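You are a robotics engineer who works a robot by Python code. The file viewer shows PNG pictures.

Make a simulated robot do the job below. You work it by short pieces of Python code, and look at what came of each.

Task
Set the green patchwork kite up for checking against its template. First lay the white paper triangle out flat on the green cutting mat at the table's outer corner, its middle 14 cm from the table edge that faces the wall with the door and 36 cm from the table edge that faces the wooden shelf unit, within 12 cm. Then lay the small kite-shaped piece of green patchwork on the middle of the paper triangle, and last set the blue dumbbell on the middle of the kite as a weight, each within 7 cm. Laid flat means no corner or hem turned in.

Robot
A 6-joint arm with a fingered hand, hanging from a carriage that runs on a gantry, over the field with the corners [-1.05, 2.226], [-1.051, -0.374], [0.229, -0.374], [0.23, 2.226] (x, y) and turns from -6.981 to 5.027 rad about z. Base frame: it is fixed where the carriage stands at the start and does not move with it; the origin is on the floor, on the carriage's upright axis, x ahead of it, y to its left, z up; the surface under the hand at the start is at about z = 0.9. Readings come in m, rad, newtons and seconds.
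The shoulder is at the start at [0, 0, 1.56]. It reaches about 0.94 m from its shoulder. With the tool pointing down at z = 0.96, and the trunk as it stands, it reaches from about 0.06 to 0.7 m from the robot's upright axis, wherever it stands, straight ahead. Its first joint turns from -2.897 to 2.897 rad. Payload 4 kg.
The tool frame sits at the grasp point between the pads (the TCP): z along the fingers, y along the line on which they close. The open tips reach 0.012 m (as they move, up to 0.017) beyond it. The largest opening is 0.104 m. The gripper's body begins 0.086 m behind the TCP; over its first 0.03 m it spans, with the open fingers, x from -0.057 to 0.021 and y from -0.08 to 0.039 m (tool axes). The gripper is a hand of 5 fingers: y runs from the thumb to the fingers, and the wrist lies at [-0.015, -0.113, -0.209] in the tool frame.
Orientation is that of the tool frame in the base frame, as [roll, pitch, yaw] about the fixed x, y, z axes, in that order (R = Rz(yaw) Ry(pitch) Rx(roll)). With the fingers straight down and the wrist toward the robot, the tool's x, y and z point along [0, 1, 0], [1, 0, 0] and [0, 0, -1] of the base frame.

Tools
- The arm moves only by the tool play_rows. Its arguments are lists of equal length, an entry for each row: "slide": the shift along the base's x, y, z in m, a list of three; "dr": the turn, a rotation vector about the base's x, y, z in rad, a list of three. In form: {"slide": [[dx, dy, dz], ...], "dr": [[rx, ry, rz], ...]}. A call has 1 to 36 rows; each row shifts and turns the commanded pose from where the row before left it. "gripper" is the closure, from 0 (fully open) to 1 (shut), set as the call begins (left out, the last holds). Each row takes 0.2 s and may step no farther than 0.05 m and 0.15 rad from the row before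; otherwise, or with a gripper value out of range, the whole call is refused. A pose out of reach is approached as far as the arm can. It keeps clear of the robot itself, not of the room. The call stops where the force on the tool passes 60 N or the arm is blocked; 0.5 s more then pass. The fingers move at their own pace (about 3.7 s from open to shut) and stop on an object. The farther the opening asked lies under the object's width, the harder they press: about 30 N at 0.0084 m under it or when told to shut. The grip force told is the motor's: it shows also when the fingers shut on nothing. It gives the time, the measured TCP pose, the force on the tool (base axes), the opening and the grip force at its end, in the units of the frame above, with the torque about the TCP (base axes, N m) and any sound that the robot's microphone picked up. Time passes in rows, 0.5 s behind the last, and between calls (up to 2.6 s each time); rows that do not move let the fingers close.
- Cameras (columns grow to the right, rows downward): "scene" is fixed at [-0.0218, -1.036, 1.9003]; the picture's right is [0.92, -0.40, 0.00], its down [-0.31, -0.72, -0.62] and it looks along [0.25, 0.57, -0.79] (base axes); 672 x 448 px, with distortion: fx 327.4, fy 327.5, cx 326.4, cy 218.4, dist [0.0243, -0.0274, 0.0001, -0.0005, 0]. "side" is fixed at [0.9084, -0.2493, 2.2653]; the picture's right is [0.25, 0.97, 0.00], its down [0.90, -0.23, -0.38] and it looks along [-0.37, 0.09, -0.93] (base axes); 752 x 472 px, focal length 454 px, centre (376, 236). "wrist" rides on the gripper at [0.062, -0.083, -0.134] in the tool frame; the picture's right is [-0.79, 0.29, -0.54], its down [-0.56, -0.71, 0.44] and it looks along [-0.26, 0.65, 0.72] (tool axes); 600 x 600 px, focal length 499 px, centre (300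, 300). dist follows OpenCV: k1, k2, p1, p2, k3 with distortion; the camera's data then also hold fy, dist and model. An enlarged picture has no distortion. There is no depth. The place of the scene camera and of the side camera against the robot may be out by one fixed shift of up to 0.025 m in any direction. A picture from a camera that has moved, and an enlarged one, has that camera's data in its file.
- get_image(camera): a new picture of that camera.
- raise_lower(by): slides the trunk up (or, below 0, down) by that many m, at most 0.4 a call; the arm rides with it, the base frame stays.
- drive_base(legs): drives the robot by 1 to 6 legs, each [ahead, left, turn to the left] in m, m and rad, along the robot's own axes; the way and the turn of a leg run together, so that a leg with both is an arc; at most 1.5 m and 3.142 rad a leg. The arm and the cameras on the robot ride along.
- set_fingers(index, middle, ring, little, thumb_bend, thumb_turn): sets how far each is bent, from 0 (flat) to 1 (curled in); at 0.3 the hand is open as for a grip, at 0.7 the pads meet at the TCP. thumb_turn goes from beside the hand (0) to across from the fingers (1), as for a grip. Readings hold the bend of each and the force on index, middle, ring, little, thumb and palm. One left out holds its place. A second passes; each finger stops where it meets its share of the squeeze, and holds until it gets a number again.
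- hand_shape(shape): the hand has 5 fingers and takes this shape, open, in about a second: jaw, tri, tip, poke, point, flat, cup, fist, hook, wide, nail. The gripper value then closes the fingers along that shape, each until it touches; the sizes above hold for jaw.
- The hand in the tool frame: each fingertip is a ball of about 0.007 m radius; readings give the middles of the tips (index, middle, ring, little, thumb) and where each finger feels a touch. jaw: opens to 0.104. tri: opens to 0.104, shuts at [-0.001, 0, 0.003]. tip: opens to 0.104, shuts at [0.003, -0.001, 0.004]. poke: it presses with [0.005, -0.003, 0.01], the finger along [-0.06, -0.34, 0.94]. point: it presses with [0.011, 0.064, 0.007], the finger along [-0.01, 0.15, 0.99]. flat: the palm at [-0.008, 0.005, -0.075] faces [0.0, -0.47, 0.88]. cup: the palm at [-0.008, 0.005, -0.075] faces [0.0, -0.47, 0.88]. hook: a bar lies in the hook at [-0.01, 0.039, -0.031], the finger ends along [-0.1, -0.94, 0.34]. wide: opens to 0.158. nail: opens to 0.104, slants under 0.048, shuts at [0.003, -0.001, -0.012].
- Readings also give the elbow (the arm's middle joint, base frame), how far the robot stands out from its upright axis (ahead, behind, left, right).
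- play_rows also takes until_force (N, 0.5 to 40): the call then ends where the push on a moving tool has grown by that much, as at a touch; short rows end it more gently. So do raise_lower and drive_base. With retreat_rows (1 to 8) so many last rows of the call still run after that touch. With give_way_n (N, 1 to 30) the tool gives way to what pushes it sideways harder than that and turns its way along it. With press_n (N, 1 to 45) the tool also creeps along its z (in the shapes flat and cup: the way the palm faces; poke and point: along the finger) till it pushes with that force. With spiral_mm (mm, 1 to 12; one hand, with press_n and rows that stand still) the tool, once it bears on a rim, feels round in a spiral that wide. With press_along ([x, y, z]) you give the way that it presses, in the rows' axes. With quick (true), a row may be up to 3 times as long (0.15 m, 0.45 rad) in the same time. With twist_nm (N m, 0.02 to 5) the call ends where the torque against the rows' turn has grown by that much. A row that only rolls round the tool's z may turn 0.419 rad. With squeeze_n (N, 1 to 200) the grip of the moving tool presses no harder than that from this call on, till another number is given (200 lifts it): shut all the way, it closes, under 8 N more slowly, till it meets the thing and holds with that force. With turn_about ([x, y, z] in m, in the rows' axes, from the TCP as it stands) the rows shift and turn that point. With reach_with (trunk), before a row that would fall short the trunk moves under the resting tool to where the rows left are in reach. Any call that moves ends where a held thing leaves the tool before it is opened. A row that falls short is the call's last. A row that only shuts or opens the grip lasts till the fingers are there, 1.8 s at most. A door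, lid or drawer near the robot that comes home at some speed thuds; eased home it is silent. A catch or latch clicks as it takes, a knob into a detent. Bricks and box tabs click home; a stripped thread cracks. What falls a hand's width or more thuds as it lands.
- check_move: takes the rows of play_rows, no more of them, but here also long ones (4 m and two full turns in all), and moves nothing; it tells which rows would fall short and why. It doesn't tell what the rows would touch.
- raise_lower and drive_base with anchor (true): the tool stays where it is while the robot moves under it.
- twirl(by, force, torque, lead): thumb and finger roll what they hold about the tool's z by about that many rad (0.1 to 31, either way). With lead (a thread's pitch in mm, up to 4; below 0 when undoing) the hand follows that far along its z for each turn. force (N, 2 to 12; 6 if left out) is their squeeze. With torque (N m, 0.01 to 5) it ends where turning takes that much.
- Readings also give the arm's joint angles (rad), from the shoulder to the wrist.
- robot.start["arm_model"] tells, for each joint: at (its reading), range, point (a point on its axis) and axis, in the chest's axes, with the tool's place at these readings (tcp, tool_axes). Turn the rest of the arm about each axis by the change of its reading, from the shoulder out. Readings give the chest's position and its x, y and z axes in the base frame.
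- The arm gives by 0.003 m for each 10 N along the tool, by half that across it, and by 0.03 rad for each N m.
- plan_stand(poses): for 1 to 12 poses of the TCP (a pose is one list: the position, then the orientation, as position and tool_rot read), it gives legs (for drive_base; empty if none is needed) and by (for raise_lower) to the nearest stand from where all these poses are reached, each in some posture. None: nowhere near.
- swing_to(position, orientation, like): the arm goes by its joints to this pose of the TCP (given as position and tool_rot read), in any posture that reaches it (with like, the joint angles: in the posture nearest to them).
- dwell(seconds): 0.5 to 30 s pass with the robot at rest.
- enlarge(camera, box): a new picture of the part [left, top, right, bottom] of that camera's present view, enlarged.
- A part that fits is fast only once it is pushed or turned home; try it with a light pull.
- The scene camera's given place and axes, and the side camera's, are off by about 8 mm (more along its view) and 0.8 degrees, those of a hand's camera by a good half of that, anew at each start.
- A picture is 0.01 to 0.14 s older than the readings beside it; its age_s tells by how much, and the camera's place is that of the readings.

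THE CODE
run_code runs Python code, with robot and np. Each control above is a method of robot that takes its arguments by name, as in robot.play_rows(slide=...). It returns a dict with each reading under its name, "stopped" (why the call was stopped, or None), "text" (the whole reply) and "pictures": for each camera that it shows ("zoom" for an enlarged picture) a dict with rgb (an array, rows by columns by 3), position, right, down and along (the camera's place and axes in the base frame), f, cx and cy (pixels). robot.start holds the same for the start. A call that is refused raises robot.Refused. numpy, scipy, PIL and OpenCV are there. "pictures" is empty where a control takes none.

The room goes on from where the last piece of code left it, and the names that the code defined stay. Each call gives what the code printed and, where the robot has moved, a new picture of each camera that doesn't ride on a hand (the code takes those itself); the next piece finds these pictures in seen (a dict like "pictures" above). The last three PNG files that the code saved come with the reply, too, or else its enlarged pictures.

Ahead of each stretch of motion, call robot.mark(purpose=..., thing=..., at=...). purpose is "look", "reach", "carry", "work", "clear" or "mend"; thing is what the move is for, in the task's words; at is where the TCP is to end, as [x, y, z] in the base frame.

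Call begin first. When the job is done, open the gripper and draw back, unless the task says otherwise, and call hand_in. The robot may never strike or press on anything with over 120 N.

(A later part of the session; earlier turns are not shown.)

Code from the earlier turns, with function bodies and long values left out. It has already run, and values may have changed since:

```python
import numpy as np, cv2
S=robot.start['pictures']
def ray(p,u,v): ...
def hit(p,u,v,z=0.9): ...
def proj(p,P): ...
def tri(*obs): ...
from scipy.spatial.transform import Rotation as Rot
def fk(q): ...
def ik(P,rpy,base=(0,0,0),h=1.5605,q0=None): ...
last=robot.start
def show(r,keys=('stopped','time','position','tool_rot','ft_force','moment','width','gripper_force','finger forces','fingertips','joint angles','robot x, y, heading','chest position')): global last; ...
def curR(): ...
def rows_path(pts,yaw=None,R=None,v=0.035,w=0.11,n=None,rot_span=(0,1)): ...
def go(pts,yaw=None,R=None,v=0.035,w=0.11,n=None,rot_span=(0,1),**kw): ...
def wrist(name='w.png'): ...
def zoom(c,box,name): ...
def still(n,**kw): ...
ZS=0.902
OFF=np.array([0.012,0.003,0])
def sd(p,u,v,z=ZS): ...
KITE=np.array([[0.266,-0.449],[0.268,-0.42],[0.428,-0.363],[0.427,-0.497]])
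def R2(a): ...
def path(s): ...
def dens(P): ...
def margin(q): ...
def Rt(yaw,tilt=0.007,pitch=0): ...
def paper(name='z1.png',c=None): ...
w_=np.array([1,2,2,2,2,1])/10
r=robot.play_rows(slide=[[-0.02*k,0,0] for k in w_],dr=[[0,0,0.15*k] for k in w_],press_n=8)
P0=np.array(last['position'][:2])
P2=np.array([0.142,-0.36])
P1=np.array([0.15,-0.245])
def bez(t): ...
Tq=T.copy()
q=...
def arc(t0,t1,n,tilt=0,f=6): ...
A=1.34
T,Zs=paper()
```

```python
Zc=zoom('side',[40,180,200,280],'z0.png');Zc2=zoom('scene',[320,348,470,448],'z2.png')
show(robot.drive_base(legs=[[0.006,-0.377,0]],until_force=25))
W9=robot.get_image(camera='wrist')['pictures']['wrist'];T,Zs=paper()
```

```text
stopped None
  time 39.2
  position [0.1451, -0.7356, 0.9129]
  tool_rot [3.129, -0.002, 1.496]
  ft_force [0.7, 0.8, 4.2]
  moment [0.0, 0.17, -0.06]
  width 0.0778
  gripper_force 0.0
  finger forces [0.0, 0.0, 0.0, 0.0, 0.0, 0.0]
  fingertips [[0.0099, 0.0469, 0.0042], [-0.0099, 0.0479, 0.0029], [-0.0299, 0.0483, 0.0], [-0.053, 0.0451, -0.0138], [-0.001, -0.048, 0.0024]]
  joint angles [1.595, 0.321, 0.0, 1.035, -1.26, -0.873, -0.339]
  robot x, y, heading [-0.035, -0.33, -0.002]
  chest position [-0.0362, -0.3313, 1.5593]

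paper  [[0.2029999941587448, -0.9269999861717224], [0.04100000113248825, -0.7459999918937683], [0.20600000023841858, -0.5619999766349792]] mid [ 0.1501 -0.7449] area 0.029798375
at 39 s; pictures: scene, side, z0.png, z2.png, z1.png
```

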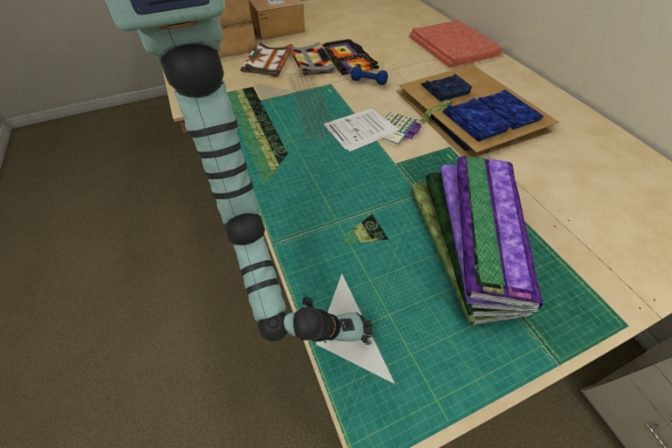

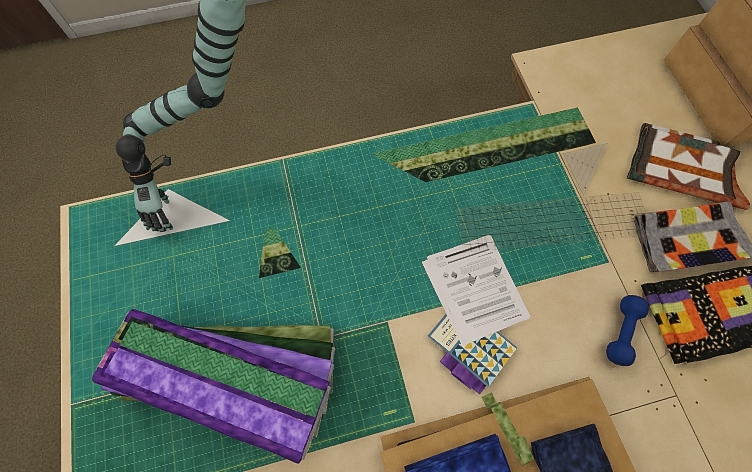

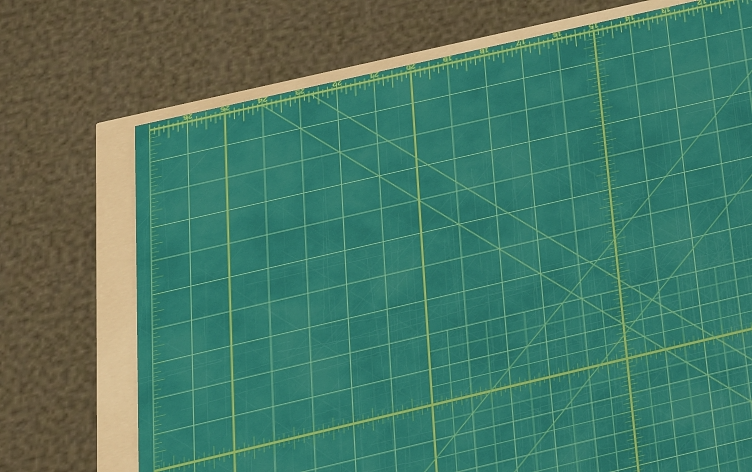

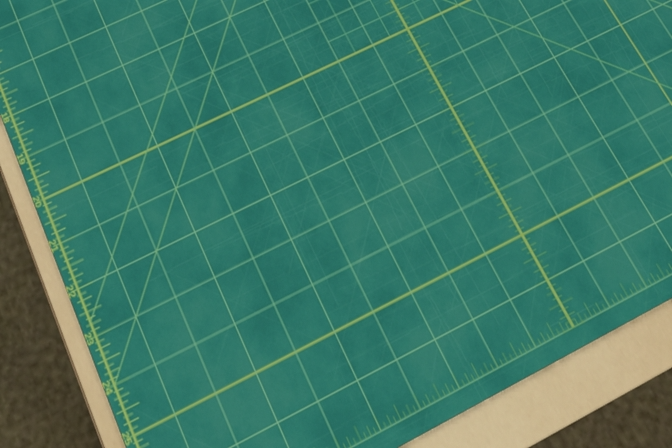

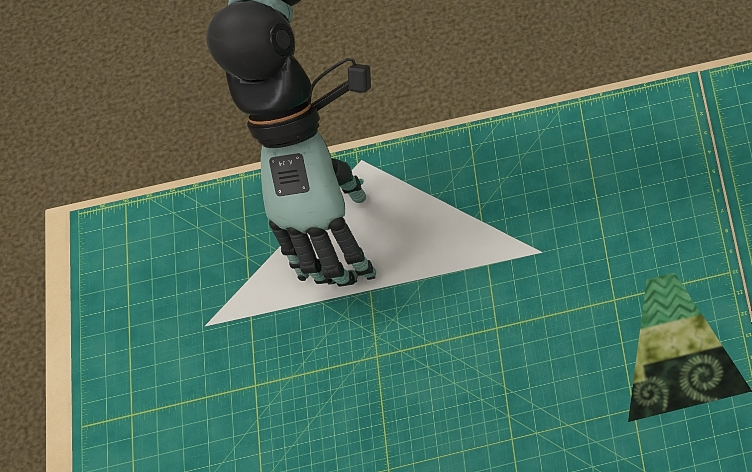

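```python
print('corner',sd(Zc,96,124,0.9),sd(Zc,97,470,0.9),sd(Zc,665,0,0.9))
p0=np.array(last['position'])
robot.mark(purpose='clear',thing='white paper triangle',at=[p0[0],p0[1],0.945])
go([p0+[0,0,0.015],[p0[0]+0.004,p0[1]+0.006,0.945]],n=4)
robot.mark(purpose='reach',thing='green patchwork kite',at=[0.362,-0.429,0.914])
go([[0.26,-0.58,0.965],[0.35,-0.445,0.95],[0.362,-0.429,0.928]],R=Rt(np.pi/2,0.016),gripper=0.55)
W10=wrist();T,Zs=paper(c=[0.15,-0.74]);Zk=zoom('side',[220,200,340,300],'z2.png')
```

```text
corner [ 0.0136 -1.099   0.9   ] [ 0.2776 -1.0973  0.9   ] [ 0.0136 -0.6988  0.9   ]
  stopped None
  time 40.4
  position [0.1487, -0.7293, 0.9454]
  tool_rot [3.13, 0.004, 1.495]
  ft_force [-0.7, 0.7, 0.4]
  moment [-0.02, -0.03, -0.02]
  width 0.0823
  gripper_force 0.1
  finger forces [0.0, 0.0, 0.1, 0.0, 0.1, 0.0]
  fingertips [[0.0099, 0.0469, 0.0042], [-0.0107, 0.0471, 0.0035], [-0.0299, 0.0483, 0.0], [-0.053, 0.0451, -0.0138], [0.0005, -0.0478, 0.0032]]
  joint angles [1.592, 0.304, 0.0, 1.185, -1.414, -0.904, -0.134]
  robot x, y, heading [-0.0351, -0.3299, -0.002]
  chest position [-0.0362, -0.3312, 1.5593]

  stopped None
  time 43.9
  position [0.3614, -0.429, 0.9269]
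  tool_rot [3.124, 0.0, 1.569]
  ft_force [0.0, 0.1, 0.3]
  moment [-0.01, 0.0, -0.02]
  width 0.0459
  gripper_force 0.0
  finger forces [0.0, 0.0, 0.0, 0.0, 0.0, 0.0]
  fingertips [[0.0079, 0.0305, 0.0034], [-0.0097, 0.03, 0.0045], [-0.029, 0.0313, 0.0002], [-0.0504, 0.0311, -0.0122], [0.0002, -0.0311, 0.0031]]
  joint angles [0.503, -0.136, 0.0, 1.676, -0.485, -0.881, -0.024]
  robot x, y, heading [-0.0351, -0.3299, -0.002]
  chest position [-0.0363, -0.3312, 1.5593]

paper  [[0.2070000022649765, -0.5619999766349792], [0.20200000703334808, -0.925000011920929], [0.04100000113248825, -0.7459999918937683]] mid [ 0.15   -0.7444] area 0.029708859375
at 44 s; pictures: scene, side, w.png, z1.png, z2.png
```

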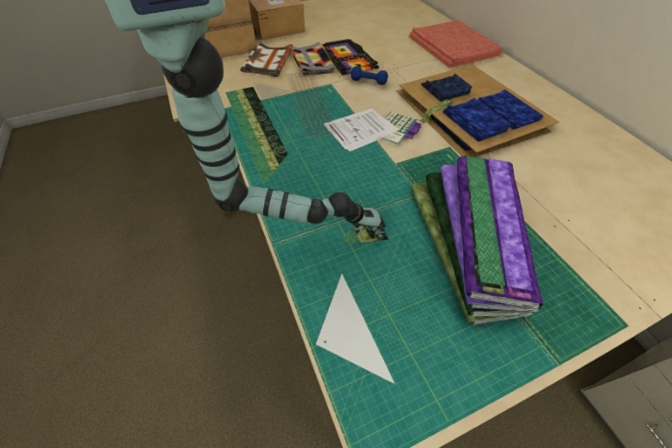

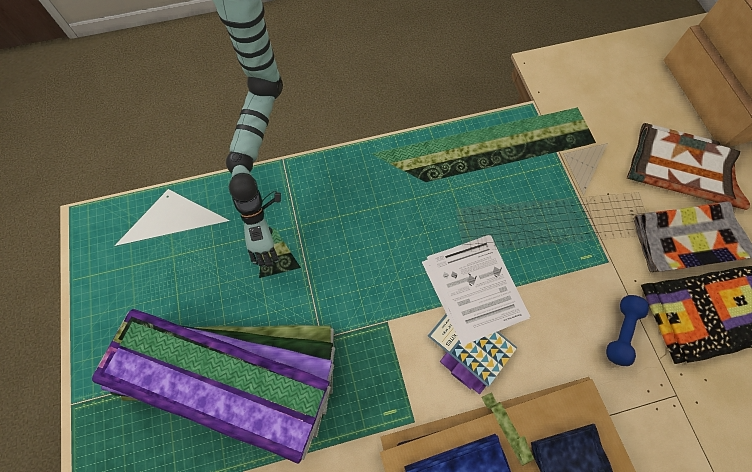

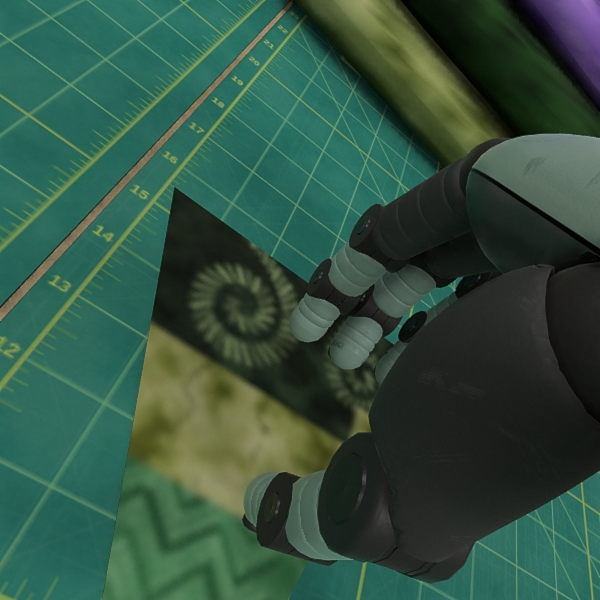

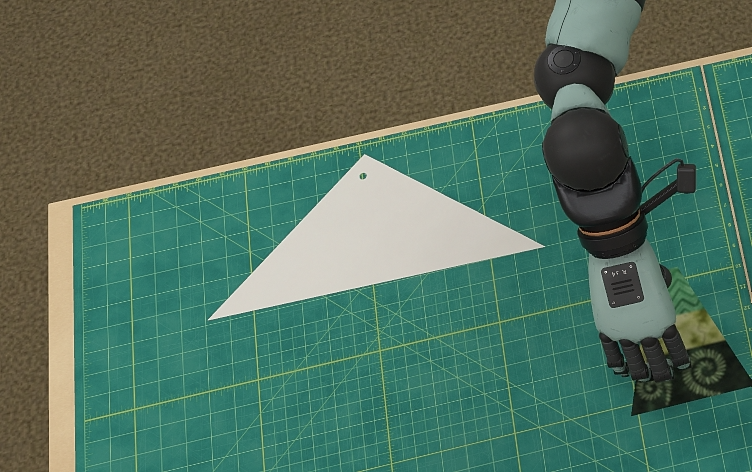

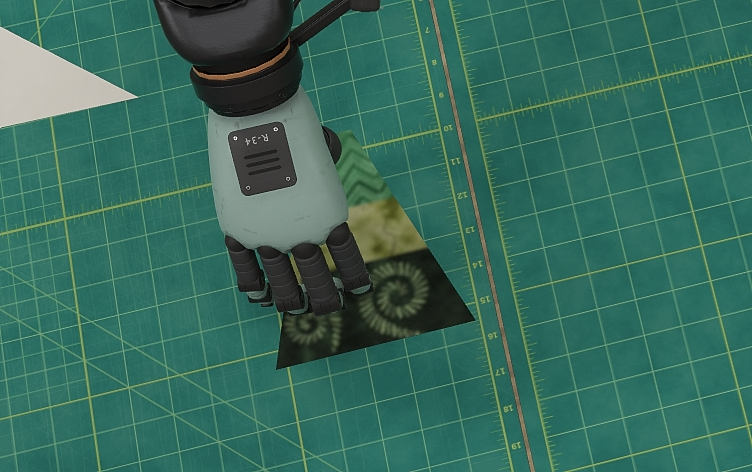

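```python
print([hit(W10,*q,ZS) for q in [(175,187),(104,598),(290,598),(305,565)]])
r=robot.play_rows(slide=[[0,-0.0005,-0.004]]*3,dr=[[0,-0.001,0]]*3,until_force=3);show(r)
r=still(7,press_n=6);print(r['text'])
```

```text
[array([ 0.4321, -0.3558,  0.902 ]), array([ 0.2922, -0.4066,  0.902 ]), array([ 0.3122, -0.461 ,  0.902 ]), array([ 0.3232, -0.4633,  0.902 ])]
  stopped None
  time 44.9
  position [0.3618, -0.431, 0.9147]
  tool_rot [3.118, -0.006, 1.57]
  ft_force [-0.3, 0.7, 1.0]
  moment [0.0, 0.04, 0.0]
  width 0.0459
  gripper_force 0.2
  finger forces [0.0, 0.0, 0.0, 0.0, 0.1, 0.1]
  fingertips [[0.0079, 0.0305, 0.0034], [-0.0097, 0.03, 0.0045], [-0.029, 0.0313, 0.0002], [-0.0504, 0.0311, -0.0122], [0.0002, -0.0311, 0.0031]]
  joint angles [0.511, -0.127, 0.0, 1.625, -0.483, -0.84, -0.044]
  robot x, y, heading [-0.0351, -0.3299, -0.002]
  chest position [-0.0362, -0.3312, 1.5593]

  stopped None
  time 46.5
  position [0.362, -0.4311, 0.9149]
  tool_rot [3.123, -0.007, 1.573]
  ft_force [-1.3, 0.0, 6.8]
  moment [0.01, 0.24, -0.04]
  width 0.0476
  gripper_force 0.1
  finger forces [0.0, 0.1, 0.1, 0.0, 0.2, 0.1]
  fingertips [[0.0079, 0.0305, 0.0034], [-0.0097, 0.03, 0.0045], [-0.029, 0.0313, 0.0002], [-0.0504, 0.0311, -0.0122], [0.0003, -0.0319, 0.003]]
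  joint angles [0.508, -0.124, 0.0, 1.621, -0.478, -0.843, -0.044]
  robot x, y, heading [-0.0351, -0.3299, -0.002]
  chest position [-0.0361, -0.3312, 1.5593]

time: 46.5
position: [0.362, -0.4311, 0.9149]
tool_rot: [3.123, -0.007, 1.573]
ft_force: [-1.3, 0.0, 6.8]
mean force: [0.05, 0.32, 5.64]
moment: [0.01, 0.24, -0.04]
width: 0.0476
gripper_force: 0.1
shape: jaw
bend: [0.52, 0.52, 0.52, 0.52, 0.52, 1.0]
finger forces: [0.0, 0.1, 0.1, 0.0, 0.2, 0.1]
fingertips: [[0.0079, 0.0305, 0.0034], [-0.0097, 0.03, 0.0045], [-0.029, 0.0313, 0.0002], [-0.0504, 0.0311, -0.0122], [0.0003, -0.0319, 0.003]]
joint angles: [0.508, -0.124, 0.0, 1.621, -0.478, -0.843, -0.044]
elbow: [-0.0439, -0.3248, 1.1824]
joints allow a turn about the tool's z of: [1.396, -1.047]
trunk travel left (down, up): [-0.51, 0.088]
robot x, y, heading: [-0.0351, -0.3299, -0.002]
stands out: [0.464, 0.096, 0.096, 0.162]
chest position: [-0.0361, -0.3312, 1.5593]
chest axes: [[1.0, -0.0036, 0.0002], [0.0036, 1.0, 0.0], [-0.0002, 0.0, 1.0]]
at 47 s; pictures: scene, side
```

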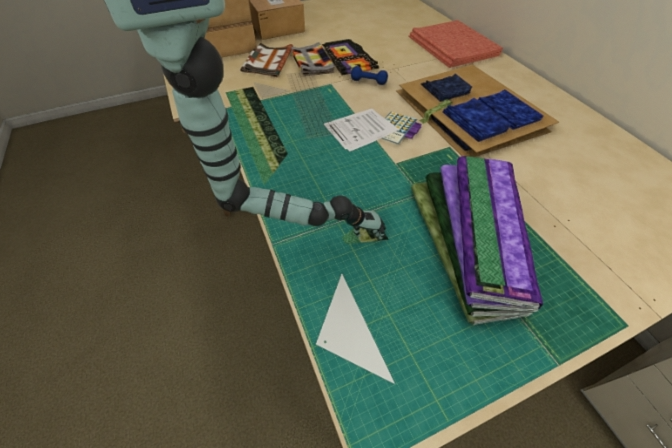

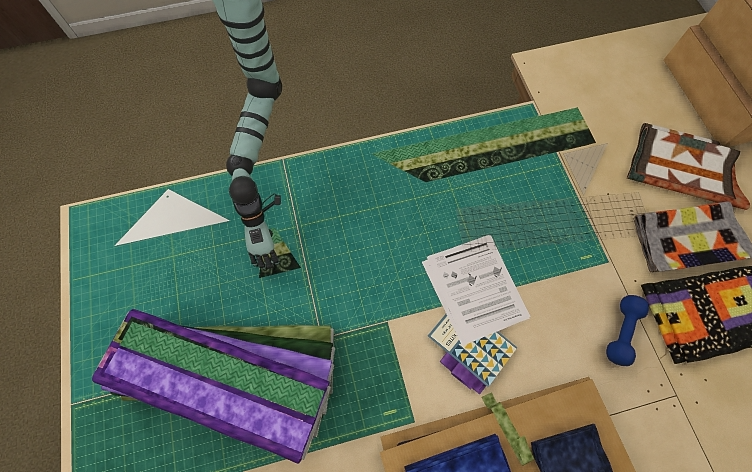

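```python
def cop(r):
    R=Rot.from_euler('xyz',r['tool_rot']);F=R.inv().apply(r['ft_force']);M=R.inv().apply(r['moment'])
    return (M[0]+0.012*F[1])/F[2]   # tool y of the centre of pressure, + toward the fingers
r=robot.play_rows(slide=[[0,0,0]]*5,dr=[[0,0.007,0]]*2+[[0,0,0]]*3,press_n=6);show(r);print('cop',cop(r))
if abs(cop(r))<0.022:
    r=still(10,press_n=6,gripper=1.0,squeeze_n=20);print(r['text'])
W11=wrist();Zk=zoom('side',[220,200,340,300],'z1.png');zoom('scene',[320,195,410,255],'z2.png');
```

```text
stopped None
  time 48.0
  position [0.3615, -0.431, 0.9146]
  tool_rot [3.136, -0.006, 1.57]
  ft_force [-0.3, -0.3, 7.9]
  moment [0.01, 0.31, -0.05]
  width 0.0472
  gripper_force 0.0
  finger forces [0.0, 0.0, 0.1, 0.0, 0.4, 0.0]
  fingertips [[0.0079, 0.0305, 0.0034], [-0.0097, 0.03, 0.0045], [-0.029, 0.0313, 0.0002], [-0.0504, 0.0311, -0.0122], [0.0001, -0.0308, 0.003]]
  joint angles [0.503, -0.12, 0.0, 1.621, -0.473, -0.857, -0.045]
  robot x, y, heading [-0.0351, -0.3299, -0.002]
  chest position [-0.0361, -0.3312, 1.5594]

cop -0.03879884521386084
at 48 s; pictures: scene, side, w.png, z1.png, z2.png
```

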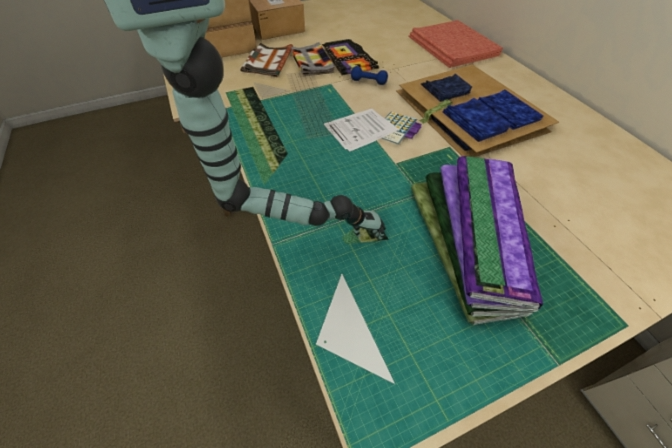

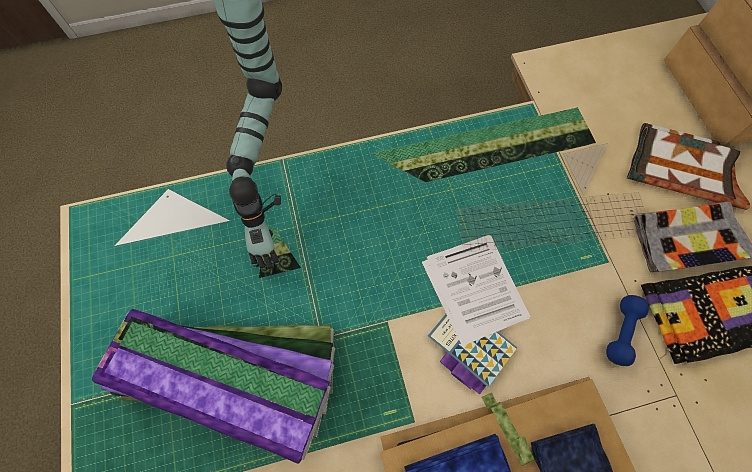

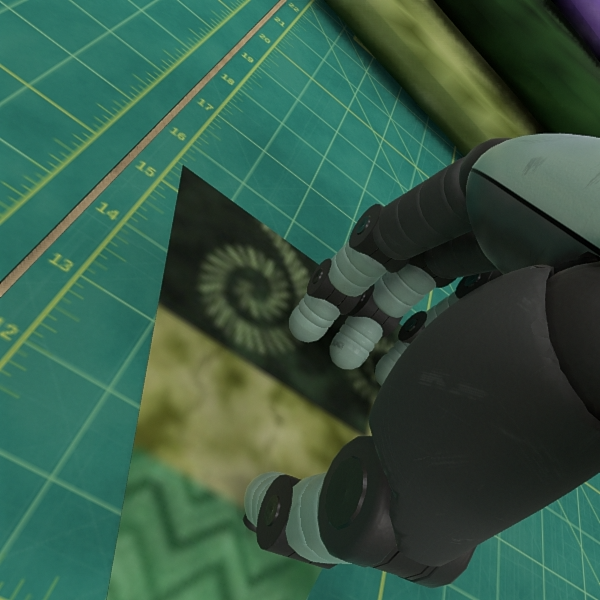

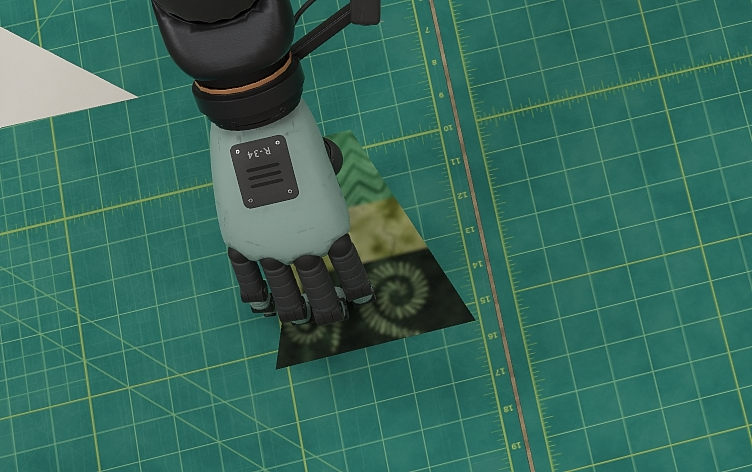

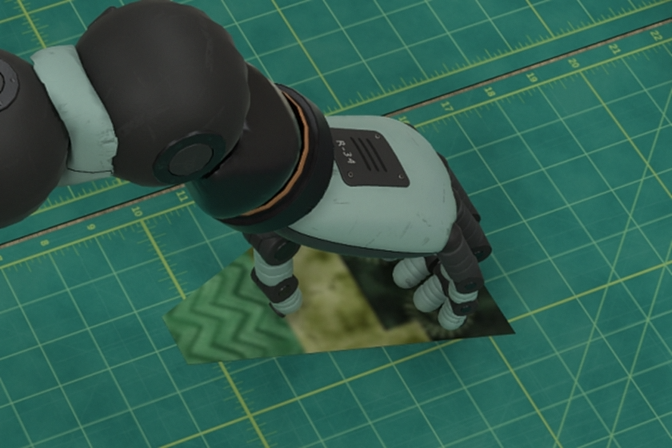

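```python
r=robot.play_rows(slide=[[0,0,0]]*4,dr=[[0,0.008,0]]*2+[[0,0,0]]*2,press_n=6);show(r);print('cop',cop(r))
if abs(cop(r))<0.026:
    r=still(10,press_n=6,gripper=1.0,squeeze_n=20);print(r['text'])
W11=wrist();Zk=zoom('side',[220,200,340,300],'z1.png');zoom('scene',[320,195,410,255],'z2.png');
```

```text
stopped None
  time 49.2
  position [0.3619, -0.4308, 0.9145]
  tool_rot [-3.135, -0.006, 1.574]
  ft_force [-0.6, 1.6, 5.4]
  moment [-0.03, -0.16, 0.01]
  width 0.0472
  gripper_force 0.1
  finger forces [0.0, 0.1, 0.0, 0.0, 0.0, 0.0]
  fingertips [[0.0079, 0.0305, 0.0034], [-0.0097, 0.03, 0.0045], [-0.029, 0.0313, 0.0002], [-0.0504, 0.0311, -0.0122], [0.0001, -0.0308, 0.003]]
  joint angles [0.501, -0.113, 0.0, 1.618, -0.476, -0.871, -0.04]
  robot x, y, heading [-0.0351, -0.3299, -0.002]
  chest position [-0.036, -0.3311, 1.5593]

cop 0.031080036031220396
at 49 s; pictures: scene, side, w.png, z1.png, z2.png
```

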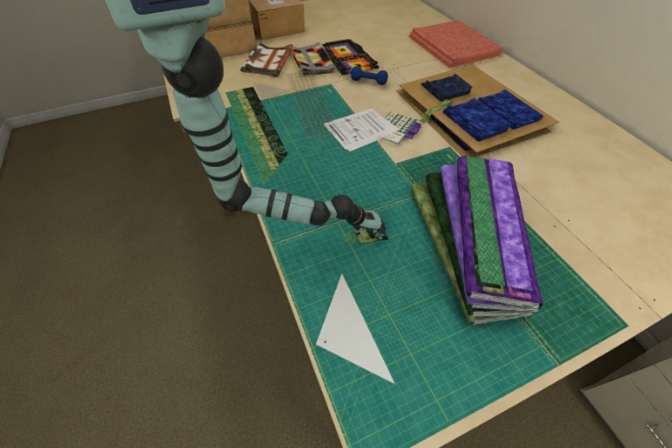

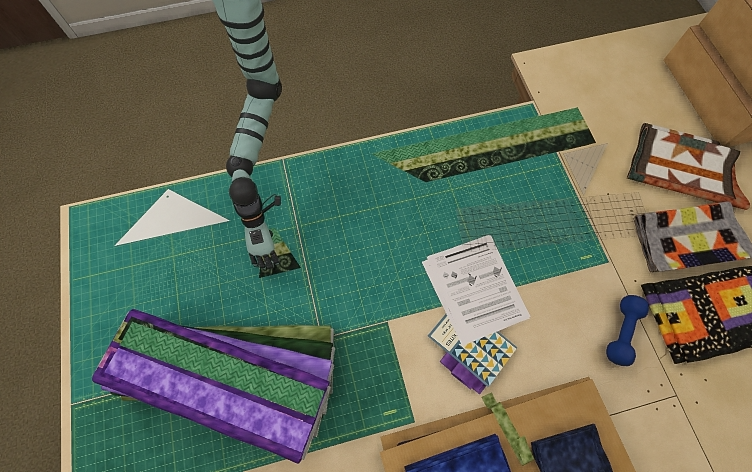

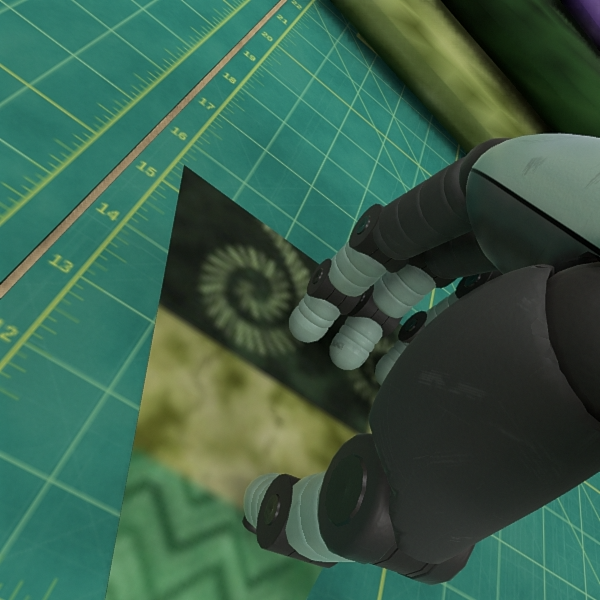

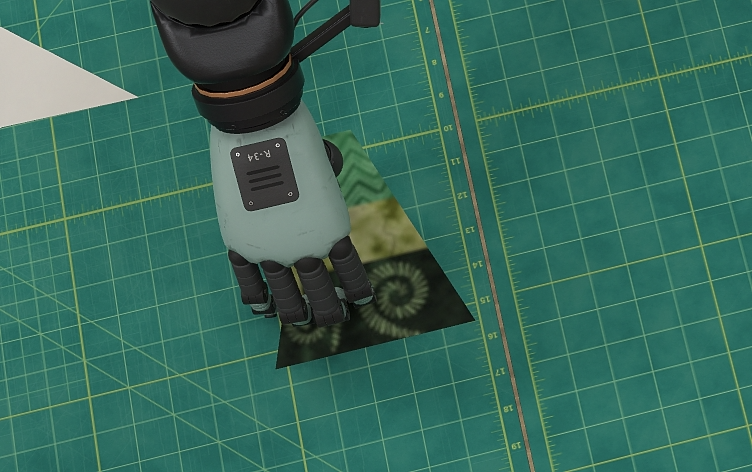

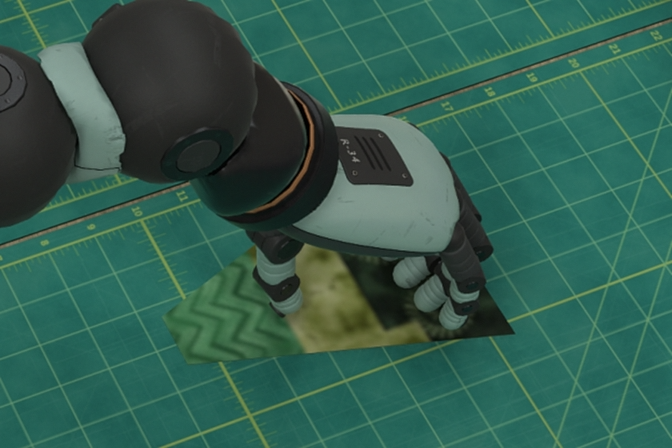

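```python
r=robot.play_rows(slide=[[0,0,0]]*3,dr=[[0,-0.008,0]]+[[0,0,0]]*2,press_n=10);show(r);print('cop',cop(r))
r=still(8,press_n=10,gripper=1.0,squeeze_n=30);print(r['text'])
W11=wrist();Zk=zoom('side',[220,200,340,300],'z1.png');zoom('scene',[320,195,410,255],'z2.png');
```

```text
stopped None
  time 50.3
  position [0.3622, -0.431, 0.9146]
  tool_rot [3.138, -0.006, 1.576]
  ft_force [-1.8, 0.8, 12.4]
  moment [0.02, 0.01, 0.01]
  width 0.0452
  gripper_force 0.2
  finger forces [0.0, 0.0, 0.1, 0.0, 0.1, 0.1]
  fingertips [[0.0079, 0.0305, 0.0034], [-0.0097, 0.03, 0.0045], [-0.029, 0.0313, 0.0002], [-0.0504, 0.0311, -0.0122], [0.0001, -0.0308, 0.003]]
  joint angles [0.504, -0.117, 0.0, 1.618, -0.478, -0.86, -0.044]
  robot x, y, heading [-0.0351, -0.3299, -0.002]
  chest position [-0.036, -0.3311, 1.5593]

cop 0.0008918129829516846
  stopped stopped in row 8: the force on the tool passed its limit at 90 N (the readings are from after the stop); the commanded pose is now the measured one
  time 54.6
  position [0.3625, -0.4311, 0.9146]
  tool_rot [-3.14, -0.005, 1.575]
  ft_force [-0.5, -0.4, 2.8]
  moment [0.0, 0.06, 0.05]
  width 0.0
  gripper_force 29.9
  finger forces [0.1, 0.1, 0.0, 0.0, 0.0, 0.0]
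  fingertips [[0.0052, -0.0018, 0.0024], [-0.0096, -0.0006, 0.0038], [-0.0255, -0.0015, 0.0], [-0.0433, 0.0013, -0.0117], [-0.0007, -0.0142, 0.0038]]
  joint angles [0.499, -0.113, 0.0, 1.618, -0.475, -0.867, -0.044]
  robot x, y, heading [-0.035, -0.3299, -0.002]
  chest position [-0.0362, -0.3312, 1.5591]

time: 54.6
position: [0.3625, -0.4311, 0.9146]
tool_rot: [-3.14, -0.005, 1.575]
ft_force: [-0.5, -0.4, 2.8]
mean force: [-1.9, 0.16, 9.49]
moment: [0.0, 0.06, 0.05]
width: 0.0
gripper_force: 29.9
shape: jaw
bend: [0.72, 0.72, 0.72, 0.72, 0.65, 1.0]
finger forces: [0.1, 0.1, 0.0, 0.0, 0.0, 0.0]
fingertips: [[0.0052, -0.0018, 0.0024], [-0.0096, -0.0006, 0.0038], [-0.0255, -0.0015, 0.0], [-0.0433, 0.0013, -0.0117], [-0.0007, -0.0142, 0.0038]]
joint angles: [0.499, -0.113, 0.0, 1.618, -0.475, -0.867, -0.044]
elbow: [-0.0378, -0.3292, 1.1816]
joints allow a turn about the tool's z of: [1.396, -1.047]
trunk travel left (down, up): [-0.51, 0.088]
robot x, y, heading: [-0.035, -0.3299, -0.002]
stands out: [0.442, 0.096, 0.096, 0.162]
chest position: [-0.0362, -0.3312, 1.5591]
chest axes: [[1.0, -0.0037, 0.0], [0.0037, 1.0, -0.0001], [0.0, 0.0001, 1.0]]
stops so far: 1, the hardest at 90 N
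stopped in row 8: the force on the tool passed its limit at 90 N (the readings are from after the stop); the commanded pose is now the measured one
at 55 s; hardest force stop 90 N; pictures: scene, side, w.png, z1.png, z2.png
```

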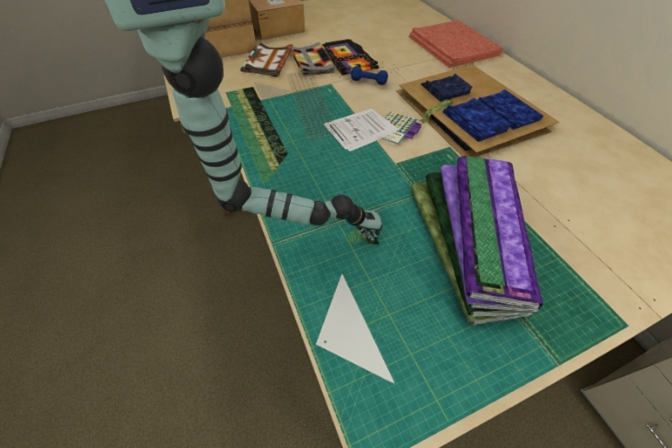

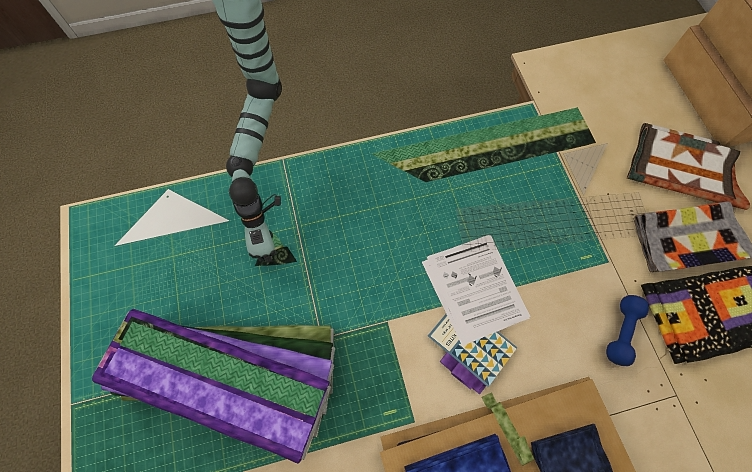

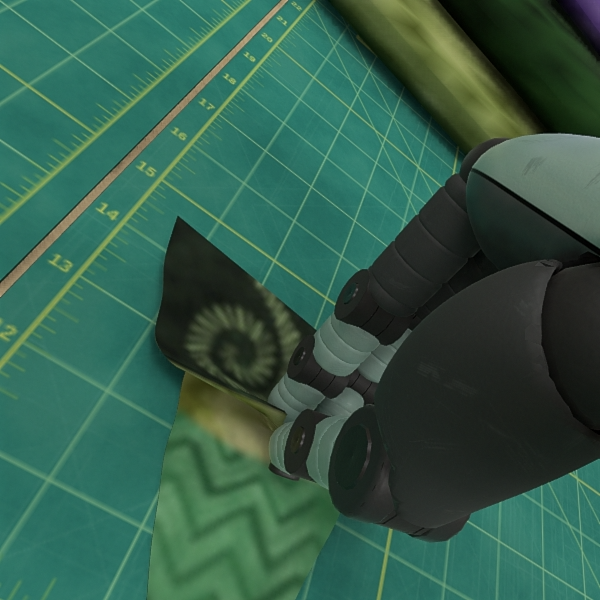

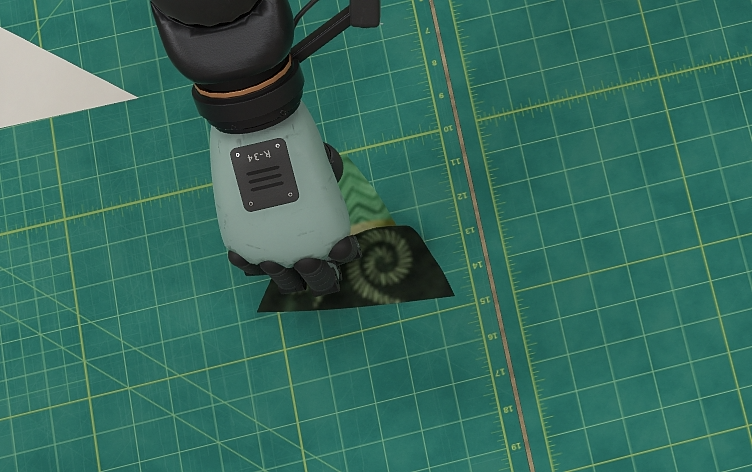

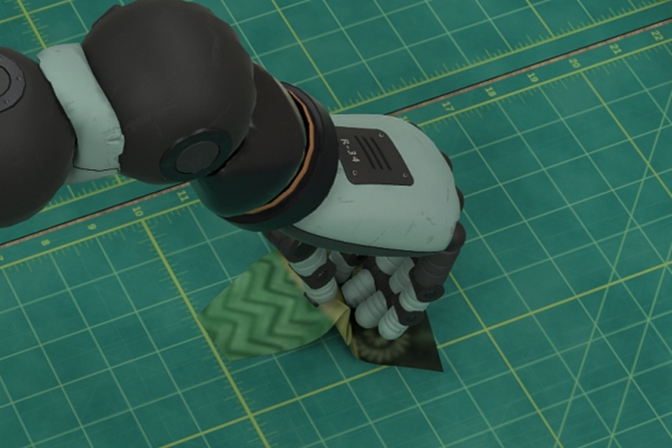

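```python
robot.mark(purpose='carry',thing='green patchwork kite',at=[0.145,-0.744,0.918])
r=robot.play_rows(slide=[[0,0,0.005],[0,0,0.008],[0,0,0.01],[0,0,0.01],[0,0,0.01],[0,0,0.007]],dr=[[0,0,0]]*6,squeeze_n=15);show(r)
W12=wrist();Zk=zoom('side',[220,200,340,300],'z1.png');Zsc=zoom('scene',[320,195,410,255],'z2.png');
```

```text
stopped None
  time 56.7
  position [0.3644, -0.4316, 0.9628]
  tool_rot [-3.141, -0.005, 1.575]
  ft_force [-0.1, 0.1, -0.3]
  moment [-0.01, -0.01, 0.0]
  width 0.0
  gripper_force 15.8
  finger forces [0.0, 0.0, 0.0, 0.0, 0.0, 0.1]
  fingertips [[0.0046, -0.003, 0.0023], [-0.0096, -0.0006, 0.0038], [-0.0255, -0.0015, 0.0], [-0.0433, 0.0013, -0.0117], [-0.0018, -0.0154, 0.0028]]
  joint angles [0.534, -0.115, 0.0, 1.777, -0.618, -1.0, 0.096]
  robot x, y, heading [-0.0351, -0.3299, -0.002]
  chest position [-0.0363, -0.3312, 1.5593]
at 57 s; pictures: scene, side, w.png, z1.png, z2.png
```

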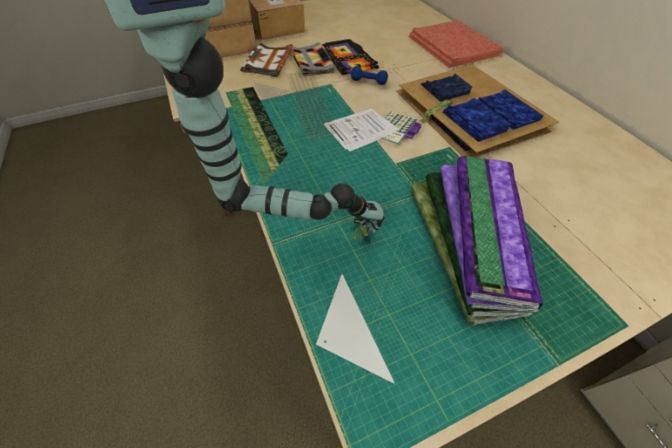

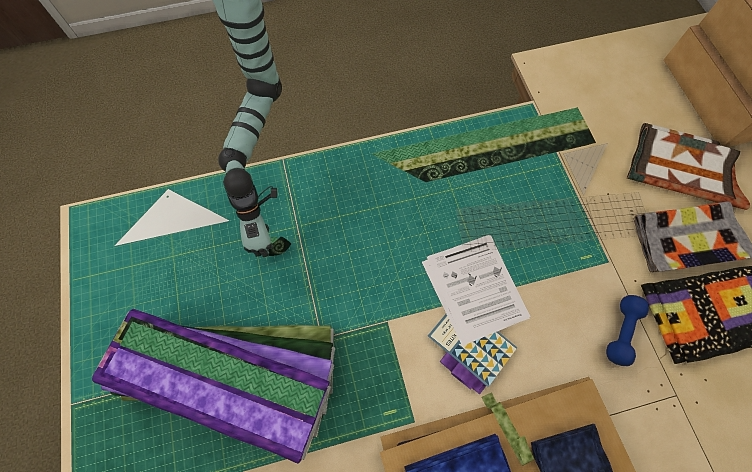

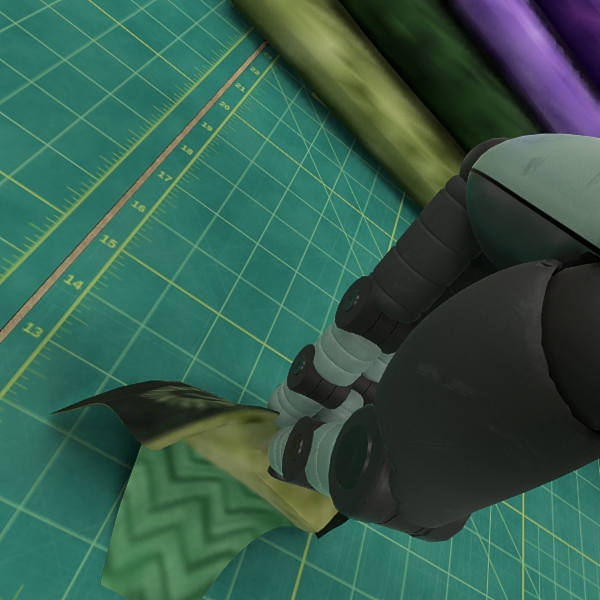

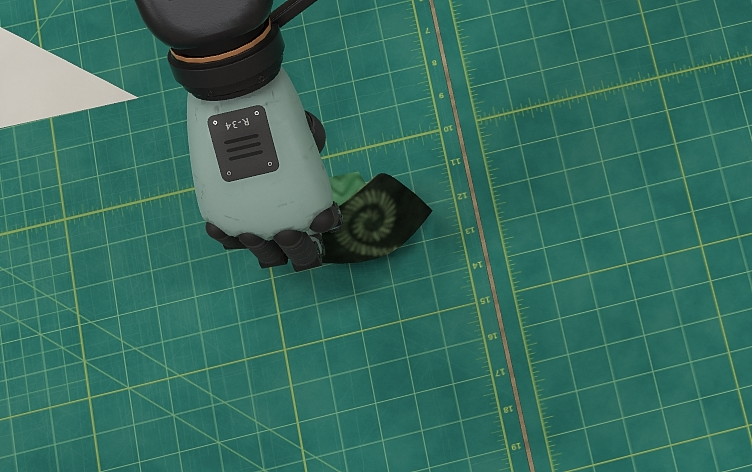

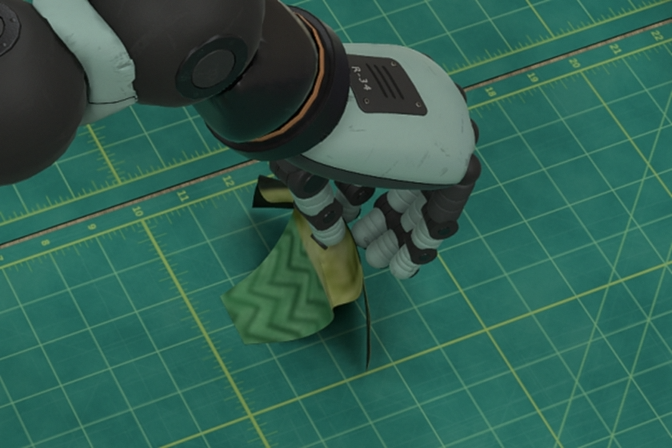

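```python
for b in [(-0.036,-0.331,0),(-0.12,-0.37,0),(-0.18,-0.37,0),(-0.23,-0.37,0)]:
    print(b)
    for P,tl in [([0.11,-0.744,1.02],0),([0.11,-0.744,0.99],0),([0.19,-0.744,0.96],0),([0.19,-0.744,0.96],0.35),([0.15,-0.744,0.92],0.2),([0.15,-0.744,0.92],0)]:
        q,e,zs=ik(P,[np.pi-tl,0,np.pi/2],b,1.559,[1.1,0.3,0,1.2,-1,-0.9,0]);print('  ',P,tl,q,round(e,4),round(margin(q),2),zs)
```

```text
(-0.036, -0.331, 0)
   [0.11, -0.744, 1.02] 0 [ 1.6198  0.3894  0.      1.1706 -1.4661 -0.9331 -0.1197] 0.0621 0.0 [1.226, 1.185, 1.185]
   [0.11, -0.744, 0.99] 0 [ 1.6406  0.3982  0.      1.0978 -1.4661 -0.9303 -0.1771] 0.0396 0.0 [1.227, 1.171, 1.171]
   [0.19, -0.744, 0.96] 0 [ 1.4883  0.3952  0.      1.0994 -1.3888 -0.915  -0.125 ] 0.0 0.08 [1.227, 1.17, 1.169]
   [0.19, -0.744, 0.96] 0.35 [ 1.6408  0.4326  0.      0.8205 -1.4352 -0.5645 -0.3778] 0.0 0.03 [1.233, 1.121, 1.118]
   [0.15, -0.744, 0.92] 0.2 [ 1.6719  0.4293  0.      0.7713 -1.3468 -0.7018 -0.4909] 0.0 0.12 [1.233, 1.109, 1.103]
   [0.15, -0.744, 0.92] 0 [ 1.5771  0.3818  0.      0.9693 -1.2947 -0.8951 -0.3561] 0.0 0.17 [1.224, 1.134, 1.129]
(-0.12, -0.37, 0)
   [0.11, -0.744, 1.02] 0 [ 1.4312  0.2733  0.      1.4199 -1.4661 -0.9378  0.1036] 0.0409 0.0 [1.207, 1.2, 1.201]
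   [0.11, -0.744, 0.99] 0 [ 1.4516  0.2857  0.      1.3398 -1.4661 -0.9314  0.0461] 0.02 0.0 [1.209, 1.185, 1.185]
   [0.19, -0.744, 0.96] 0 [ 1.2728  0.3346  0.      1.2013 -1.2291 -0.9141 -0.0548] 0.0 0.24 [1.216, 1.17, 1.169]
   [0.19, -0.744, 0.96] 0.35 [ 1.4287  0.3123  0.      1.0379 -1.295  -0.529  -0.2538] 0.0 0.17 [1.213, 1.122, 1.118]
   [0.15, -0.744, 0.92] 0.2 [ 1.4611  0.3031  0.      0.9965 -1.2385 -0.6649 -0.3453] 0.0 0.23 [1.211, 1.109, 1.103]
   [0.15, -0.744, 0.92] 0 [ 1.3605  0.2972  0.      1.113  -1.1664 -0.8761 -0.247 ] 0.0 0.3 [1.211, 1.134, 1.129]
(-0.18, -0.37, 0)
   [0.11, -0.744, 1.02] 0 [ 1.3139  0.3466  0.      1.3714 -1.4661 -0.9489  0.2097] 0.0153 0.0 [1.218, 1.217, 1.218]
   [0.11, -0.744, 0.99] 0 [ 1.3269  0.3404  0.      1.3063 -1.4272 -0.9397  0.1249] 0.0 0.04 [1.217, 1.198, 1.199]
   [0.19, -0.744, 0.96] 0 [ 1.1341  0.3964  0.      1.104  -1.0536 -0.8927 -0.1019] 0.0 0.41 [1.227, 1.172, 1.169]
   [0.19, -0.744, 0.96] 0.35 [ 1.278   0.3563  0.      0.9763 -1.1456 -0.4908 -0.2591] 0.0 0.32 [1.22, 1.125, 1.118]
   [0.15, -0.744, 0.92] 0.2 [ 1.3065  0.343   0.      0.9437 -1.0934 -0.6209 -0.3393] 0.0 0.37 [1.218, 1.113, 1.103]
   [0.15, -0.744, 0.92] 0 [ 1.2121  0.351   0.      1.0354 -1.0095 -0.8425 -0.2611] 0.0 0.46 [1.219, 1.137, 1.129]
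(-0.23, -0.37, 0)
   [0.11, -0.744, 1.02] 0 [ 1.2159  0.4051  0.      1.3138 -1.4141 -0.9628  0.2445] 0.0 0.05 [1.228, 1.227, 1.229]
   [0.11, -0.744, 0.99] 0 [ 1.2103  0.3778  0.      1.2426 -1.2734 -0.9411  0.0786] 0.0 0.19 [1.223, 1.198, 1.199]
   [0.19, -0.744, 0.96] 0 [ 1.0282  0.4703  0.      0.9834 -0.9082 -0.8585 -0.1538] 0.0 0.56 [1.241, 1.175, 1.169]
   [0.19, -0.744, 0.96] 0.35 [ 1.1613  0.4187  0.      0.8801 -1.0245 -0.449  -0.2772] 0.0 0.44 [1.231, 1.129, 1.118]
   [0.15, -0.744, 0.92] 0.2 [ 1.1861  0.4022  0.      0.8547 -0.9733 -0.5752 -0.3482] 0.0 0.49 [1.228, 1.116, 1.103]
   [0.15, -0.744, 0.92] 0 [ 1.0982  0.4197  0.      0.9291 -0.8797 -0.8019 -0.286 ] 0.0 0.59 [1.231, 1.14, 1.129]
at 57 s; pictures: none, as the robot has not moved
```

```python
go([[0.358,-0.436,0.995],[0.35,-0.46,1.008]],R=Rt(np.pi/2,0),n=5)
show(robot.drive_base(legs=[[-0.22,-0.036,0]]))
go([[0.135,-0.744,1.004]],R=Rt(np.pi/2,0),v=0.028)
W13=wrist();Zk=zoom('side',[110,160,240,260],'z1.png');Zsc=zoom('scene',[290,270,410,390],'z2.png');
```

```text
stopped None
  time 58.8
  position [0.3493, -0.46, 1.0082]
  tool_rot [-3.139, 0.004, 1.574]
  ft_force [-0.4, -0.3, 0.3]
  moment [0.0, 0.02, 0.0]
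  width 0.0
  gripper_force 14.9
  finger forces [0.0, 0.1, 0.1, 0.0, 0.1, 0.1]
  fingertips [[0.0046, -0.003, 0.0023], [-0.0096, -0.0006, 0.0038], [-0.0255, -0.0015, 0.0], [-0.0433, 0.0013, -0.0117], [-0.0018, -0.0154, 0.0028]]
  joint angles [0.698, -0.068, 0.0, 1.89, -1.005, -1.094, 0.351]
  robot x, y, heading [-0.0351, -0.3299, -0.002]
  chest position [-0.0363, -0.3311, 1.5593]

  stopped None
  time 60.7
  position [0.1294, -0.4937, 1.0091]
  tool_rot [-3.139, 0.004, 1.574]
  ft_force [-1.1, -0.3, -0.5]
  moment [-0.01, 0.0, 0.01]
  width 0.0
  gripper_force 14.8
  finger forces [0.0, 0.0, 0.1, 0.1, 0.1, 0.1]
  fingertips [[0.0046, -0.003, 0.0023], [-0.0096, -0.0006, 0.0038], [-0.0255, -0.0015, 0.0], [-0.0433, 0.0013, -0.0117], [-0.0018, -0.0154, 0.0028]]
  joint angles [0.698, -0.066, 0.0, 1.892, -1.007, -1.096, 0.354]
  robot x, y, heading [-0.2586, -0.3622, -0.004]
  chest position [-0.2557, -0.3661, 1.5587]

  stopped None
  time 64.1
  position [0.1351, -0.743, 1.0035]
  tool_rot [-3.139, 0.004, 1.574]
  ft_force [0.2, -0.9, -0.6]
  moment [0.01, 0.0, 0.0]
  width 0.0
  gripper_force 14.7
  finger forces [0.0, 0.1, 0.1, 0.0, 0.0, 0.0]
  fingertips [[0.0046, -0.003, 0.0023], [-0.0096, -0.0006, 0.0038], [-0.0255, -0.0015, 0.0], [-0.0433, 0.0013, -0.0117], [-0.0018, -0.0154, 0.0028]]
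  joint angles [1.098, 0.452, 0.0, 1.164, -1.154, -0.946, 0.063]
  robot x, y, heading [-0.2591, -0.3623, -0.004]
  chest position [-0.2562, -0.3661, 1.5587]
at 65 s; pictures: scene, side, w.png, z1.png, z2.png
```

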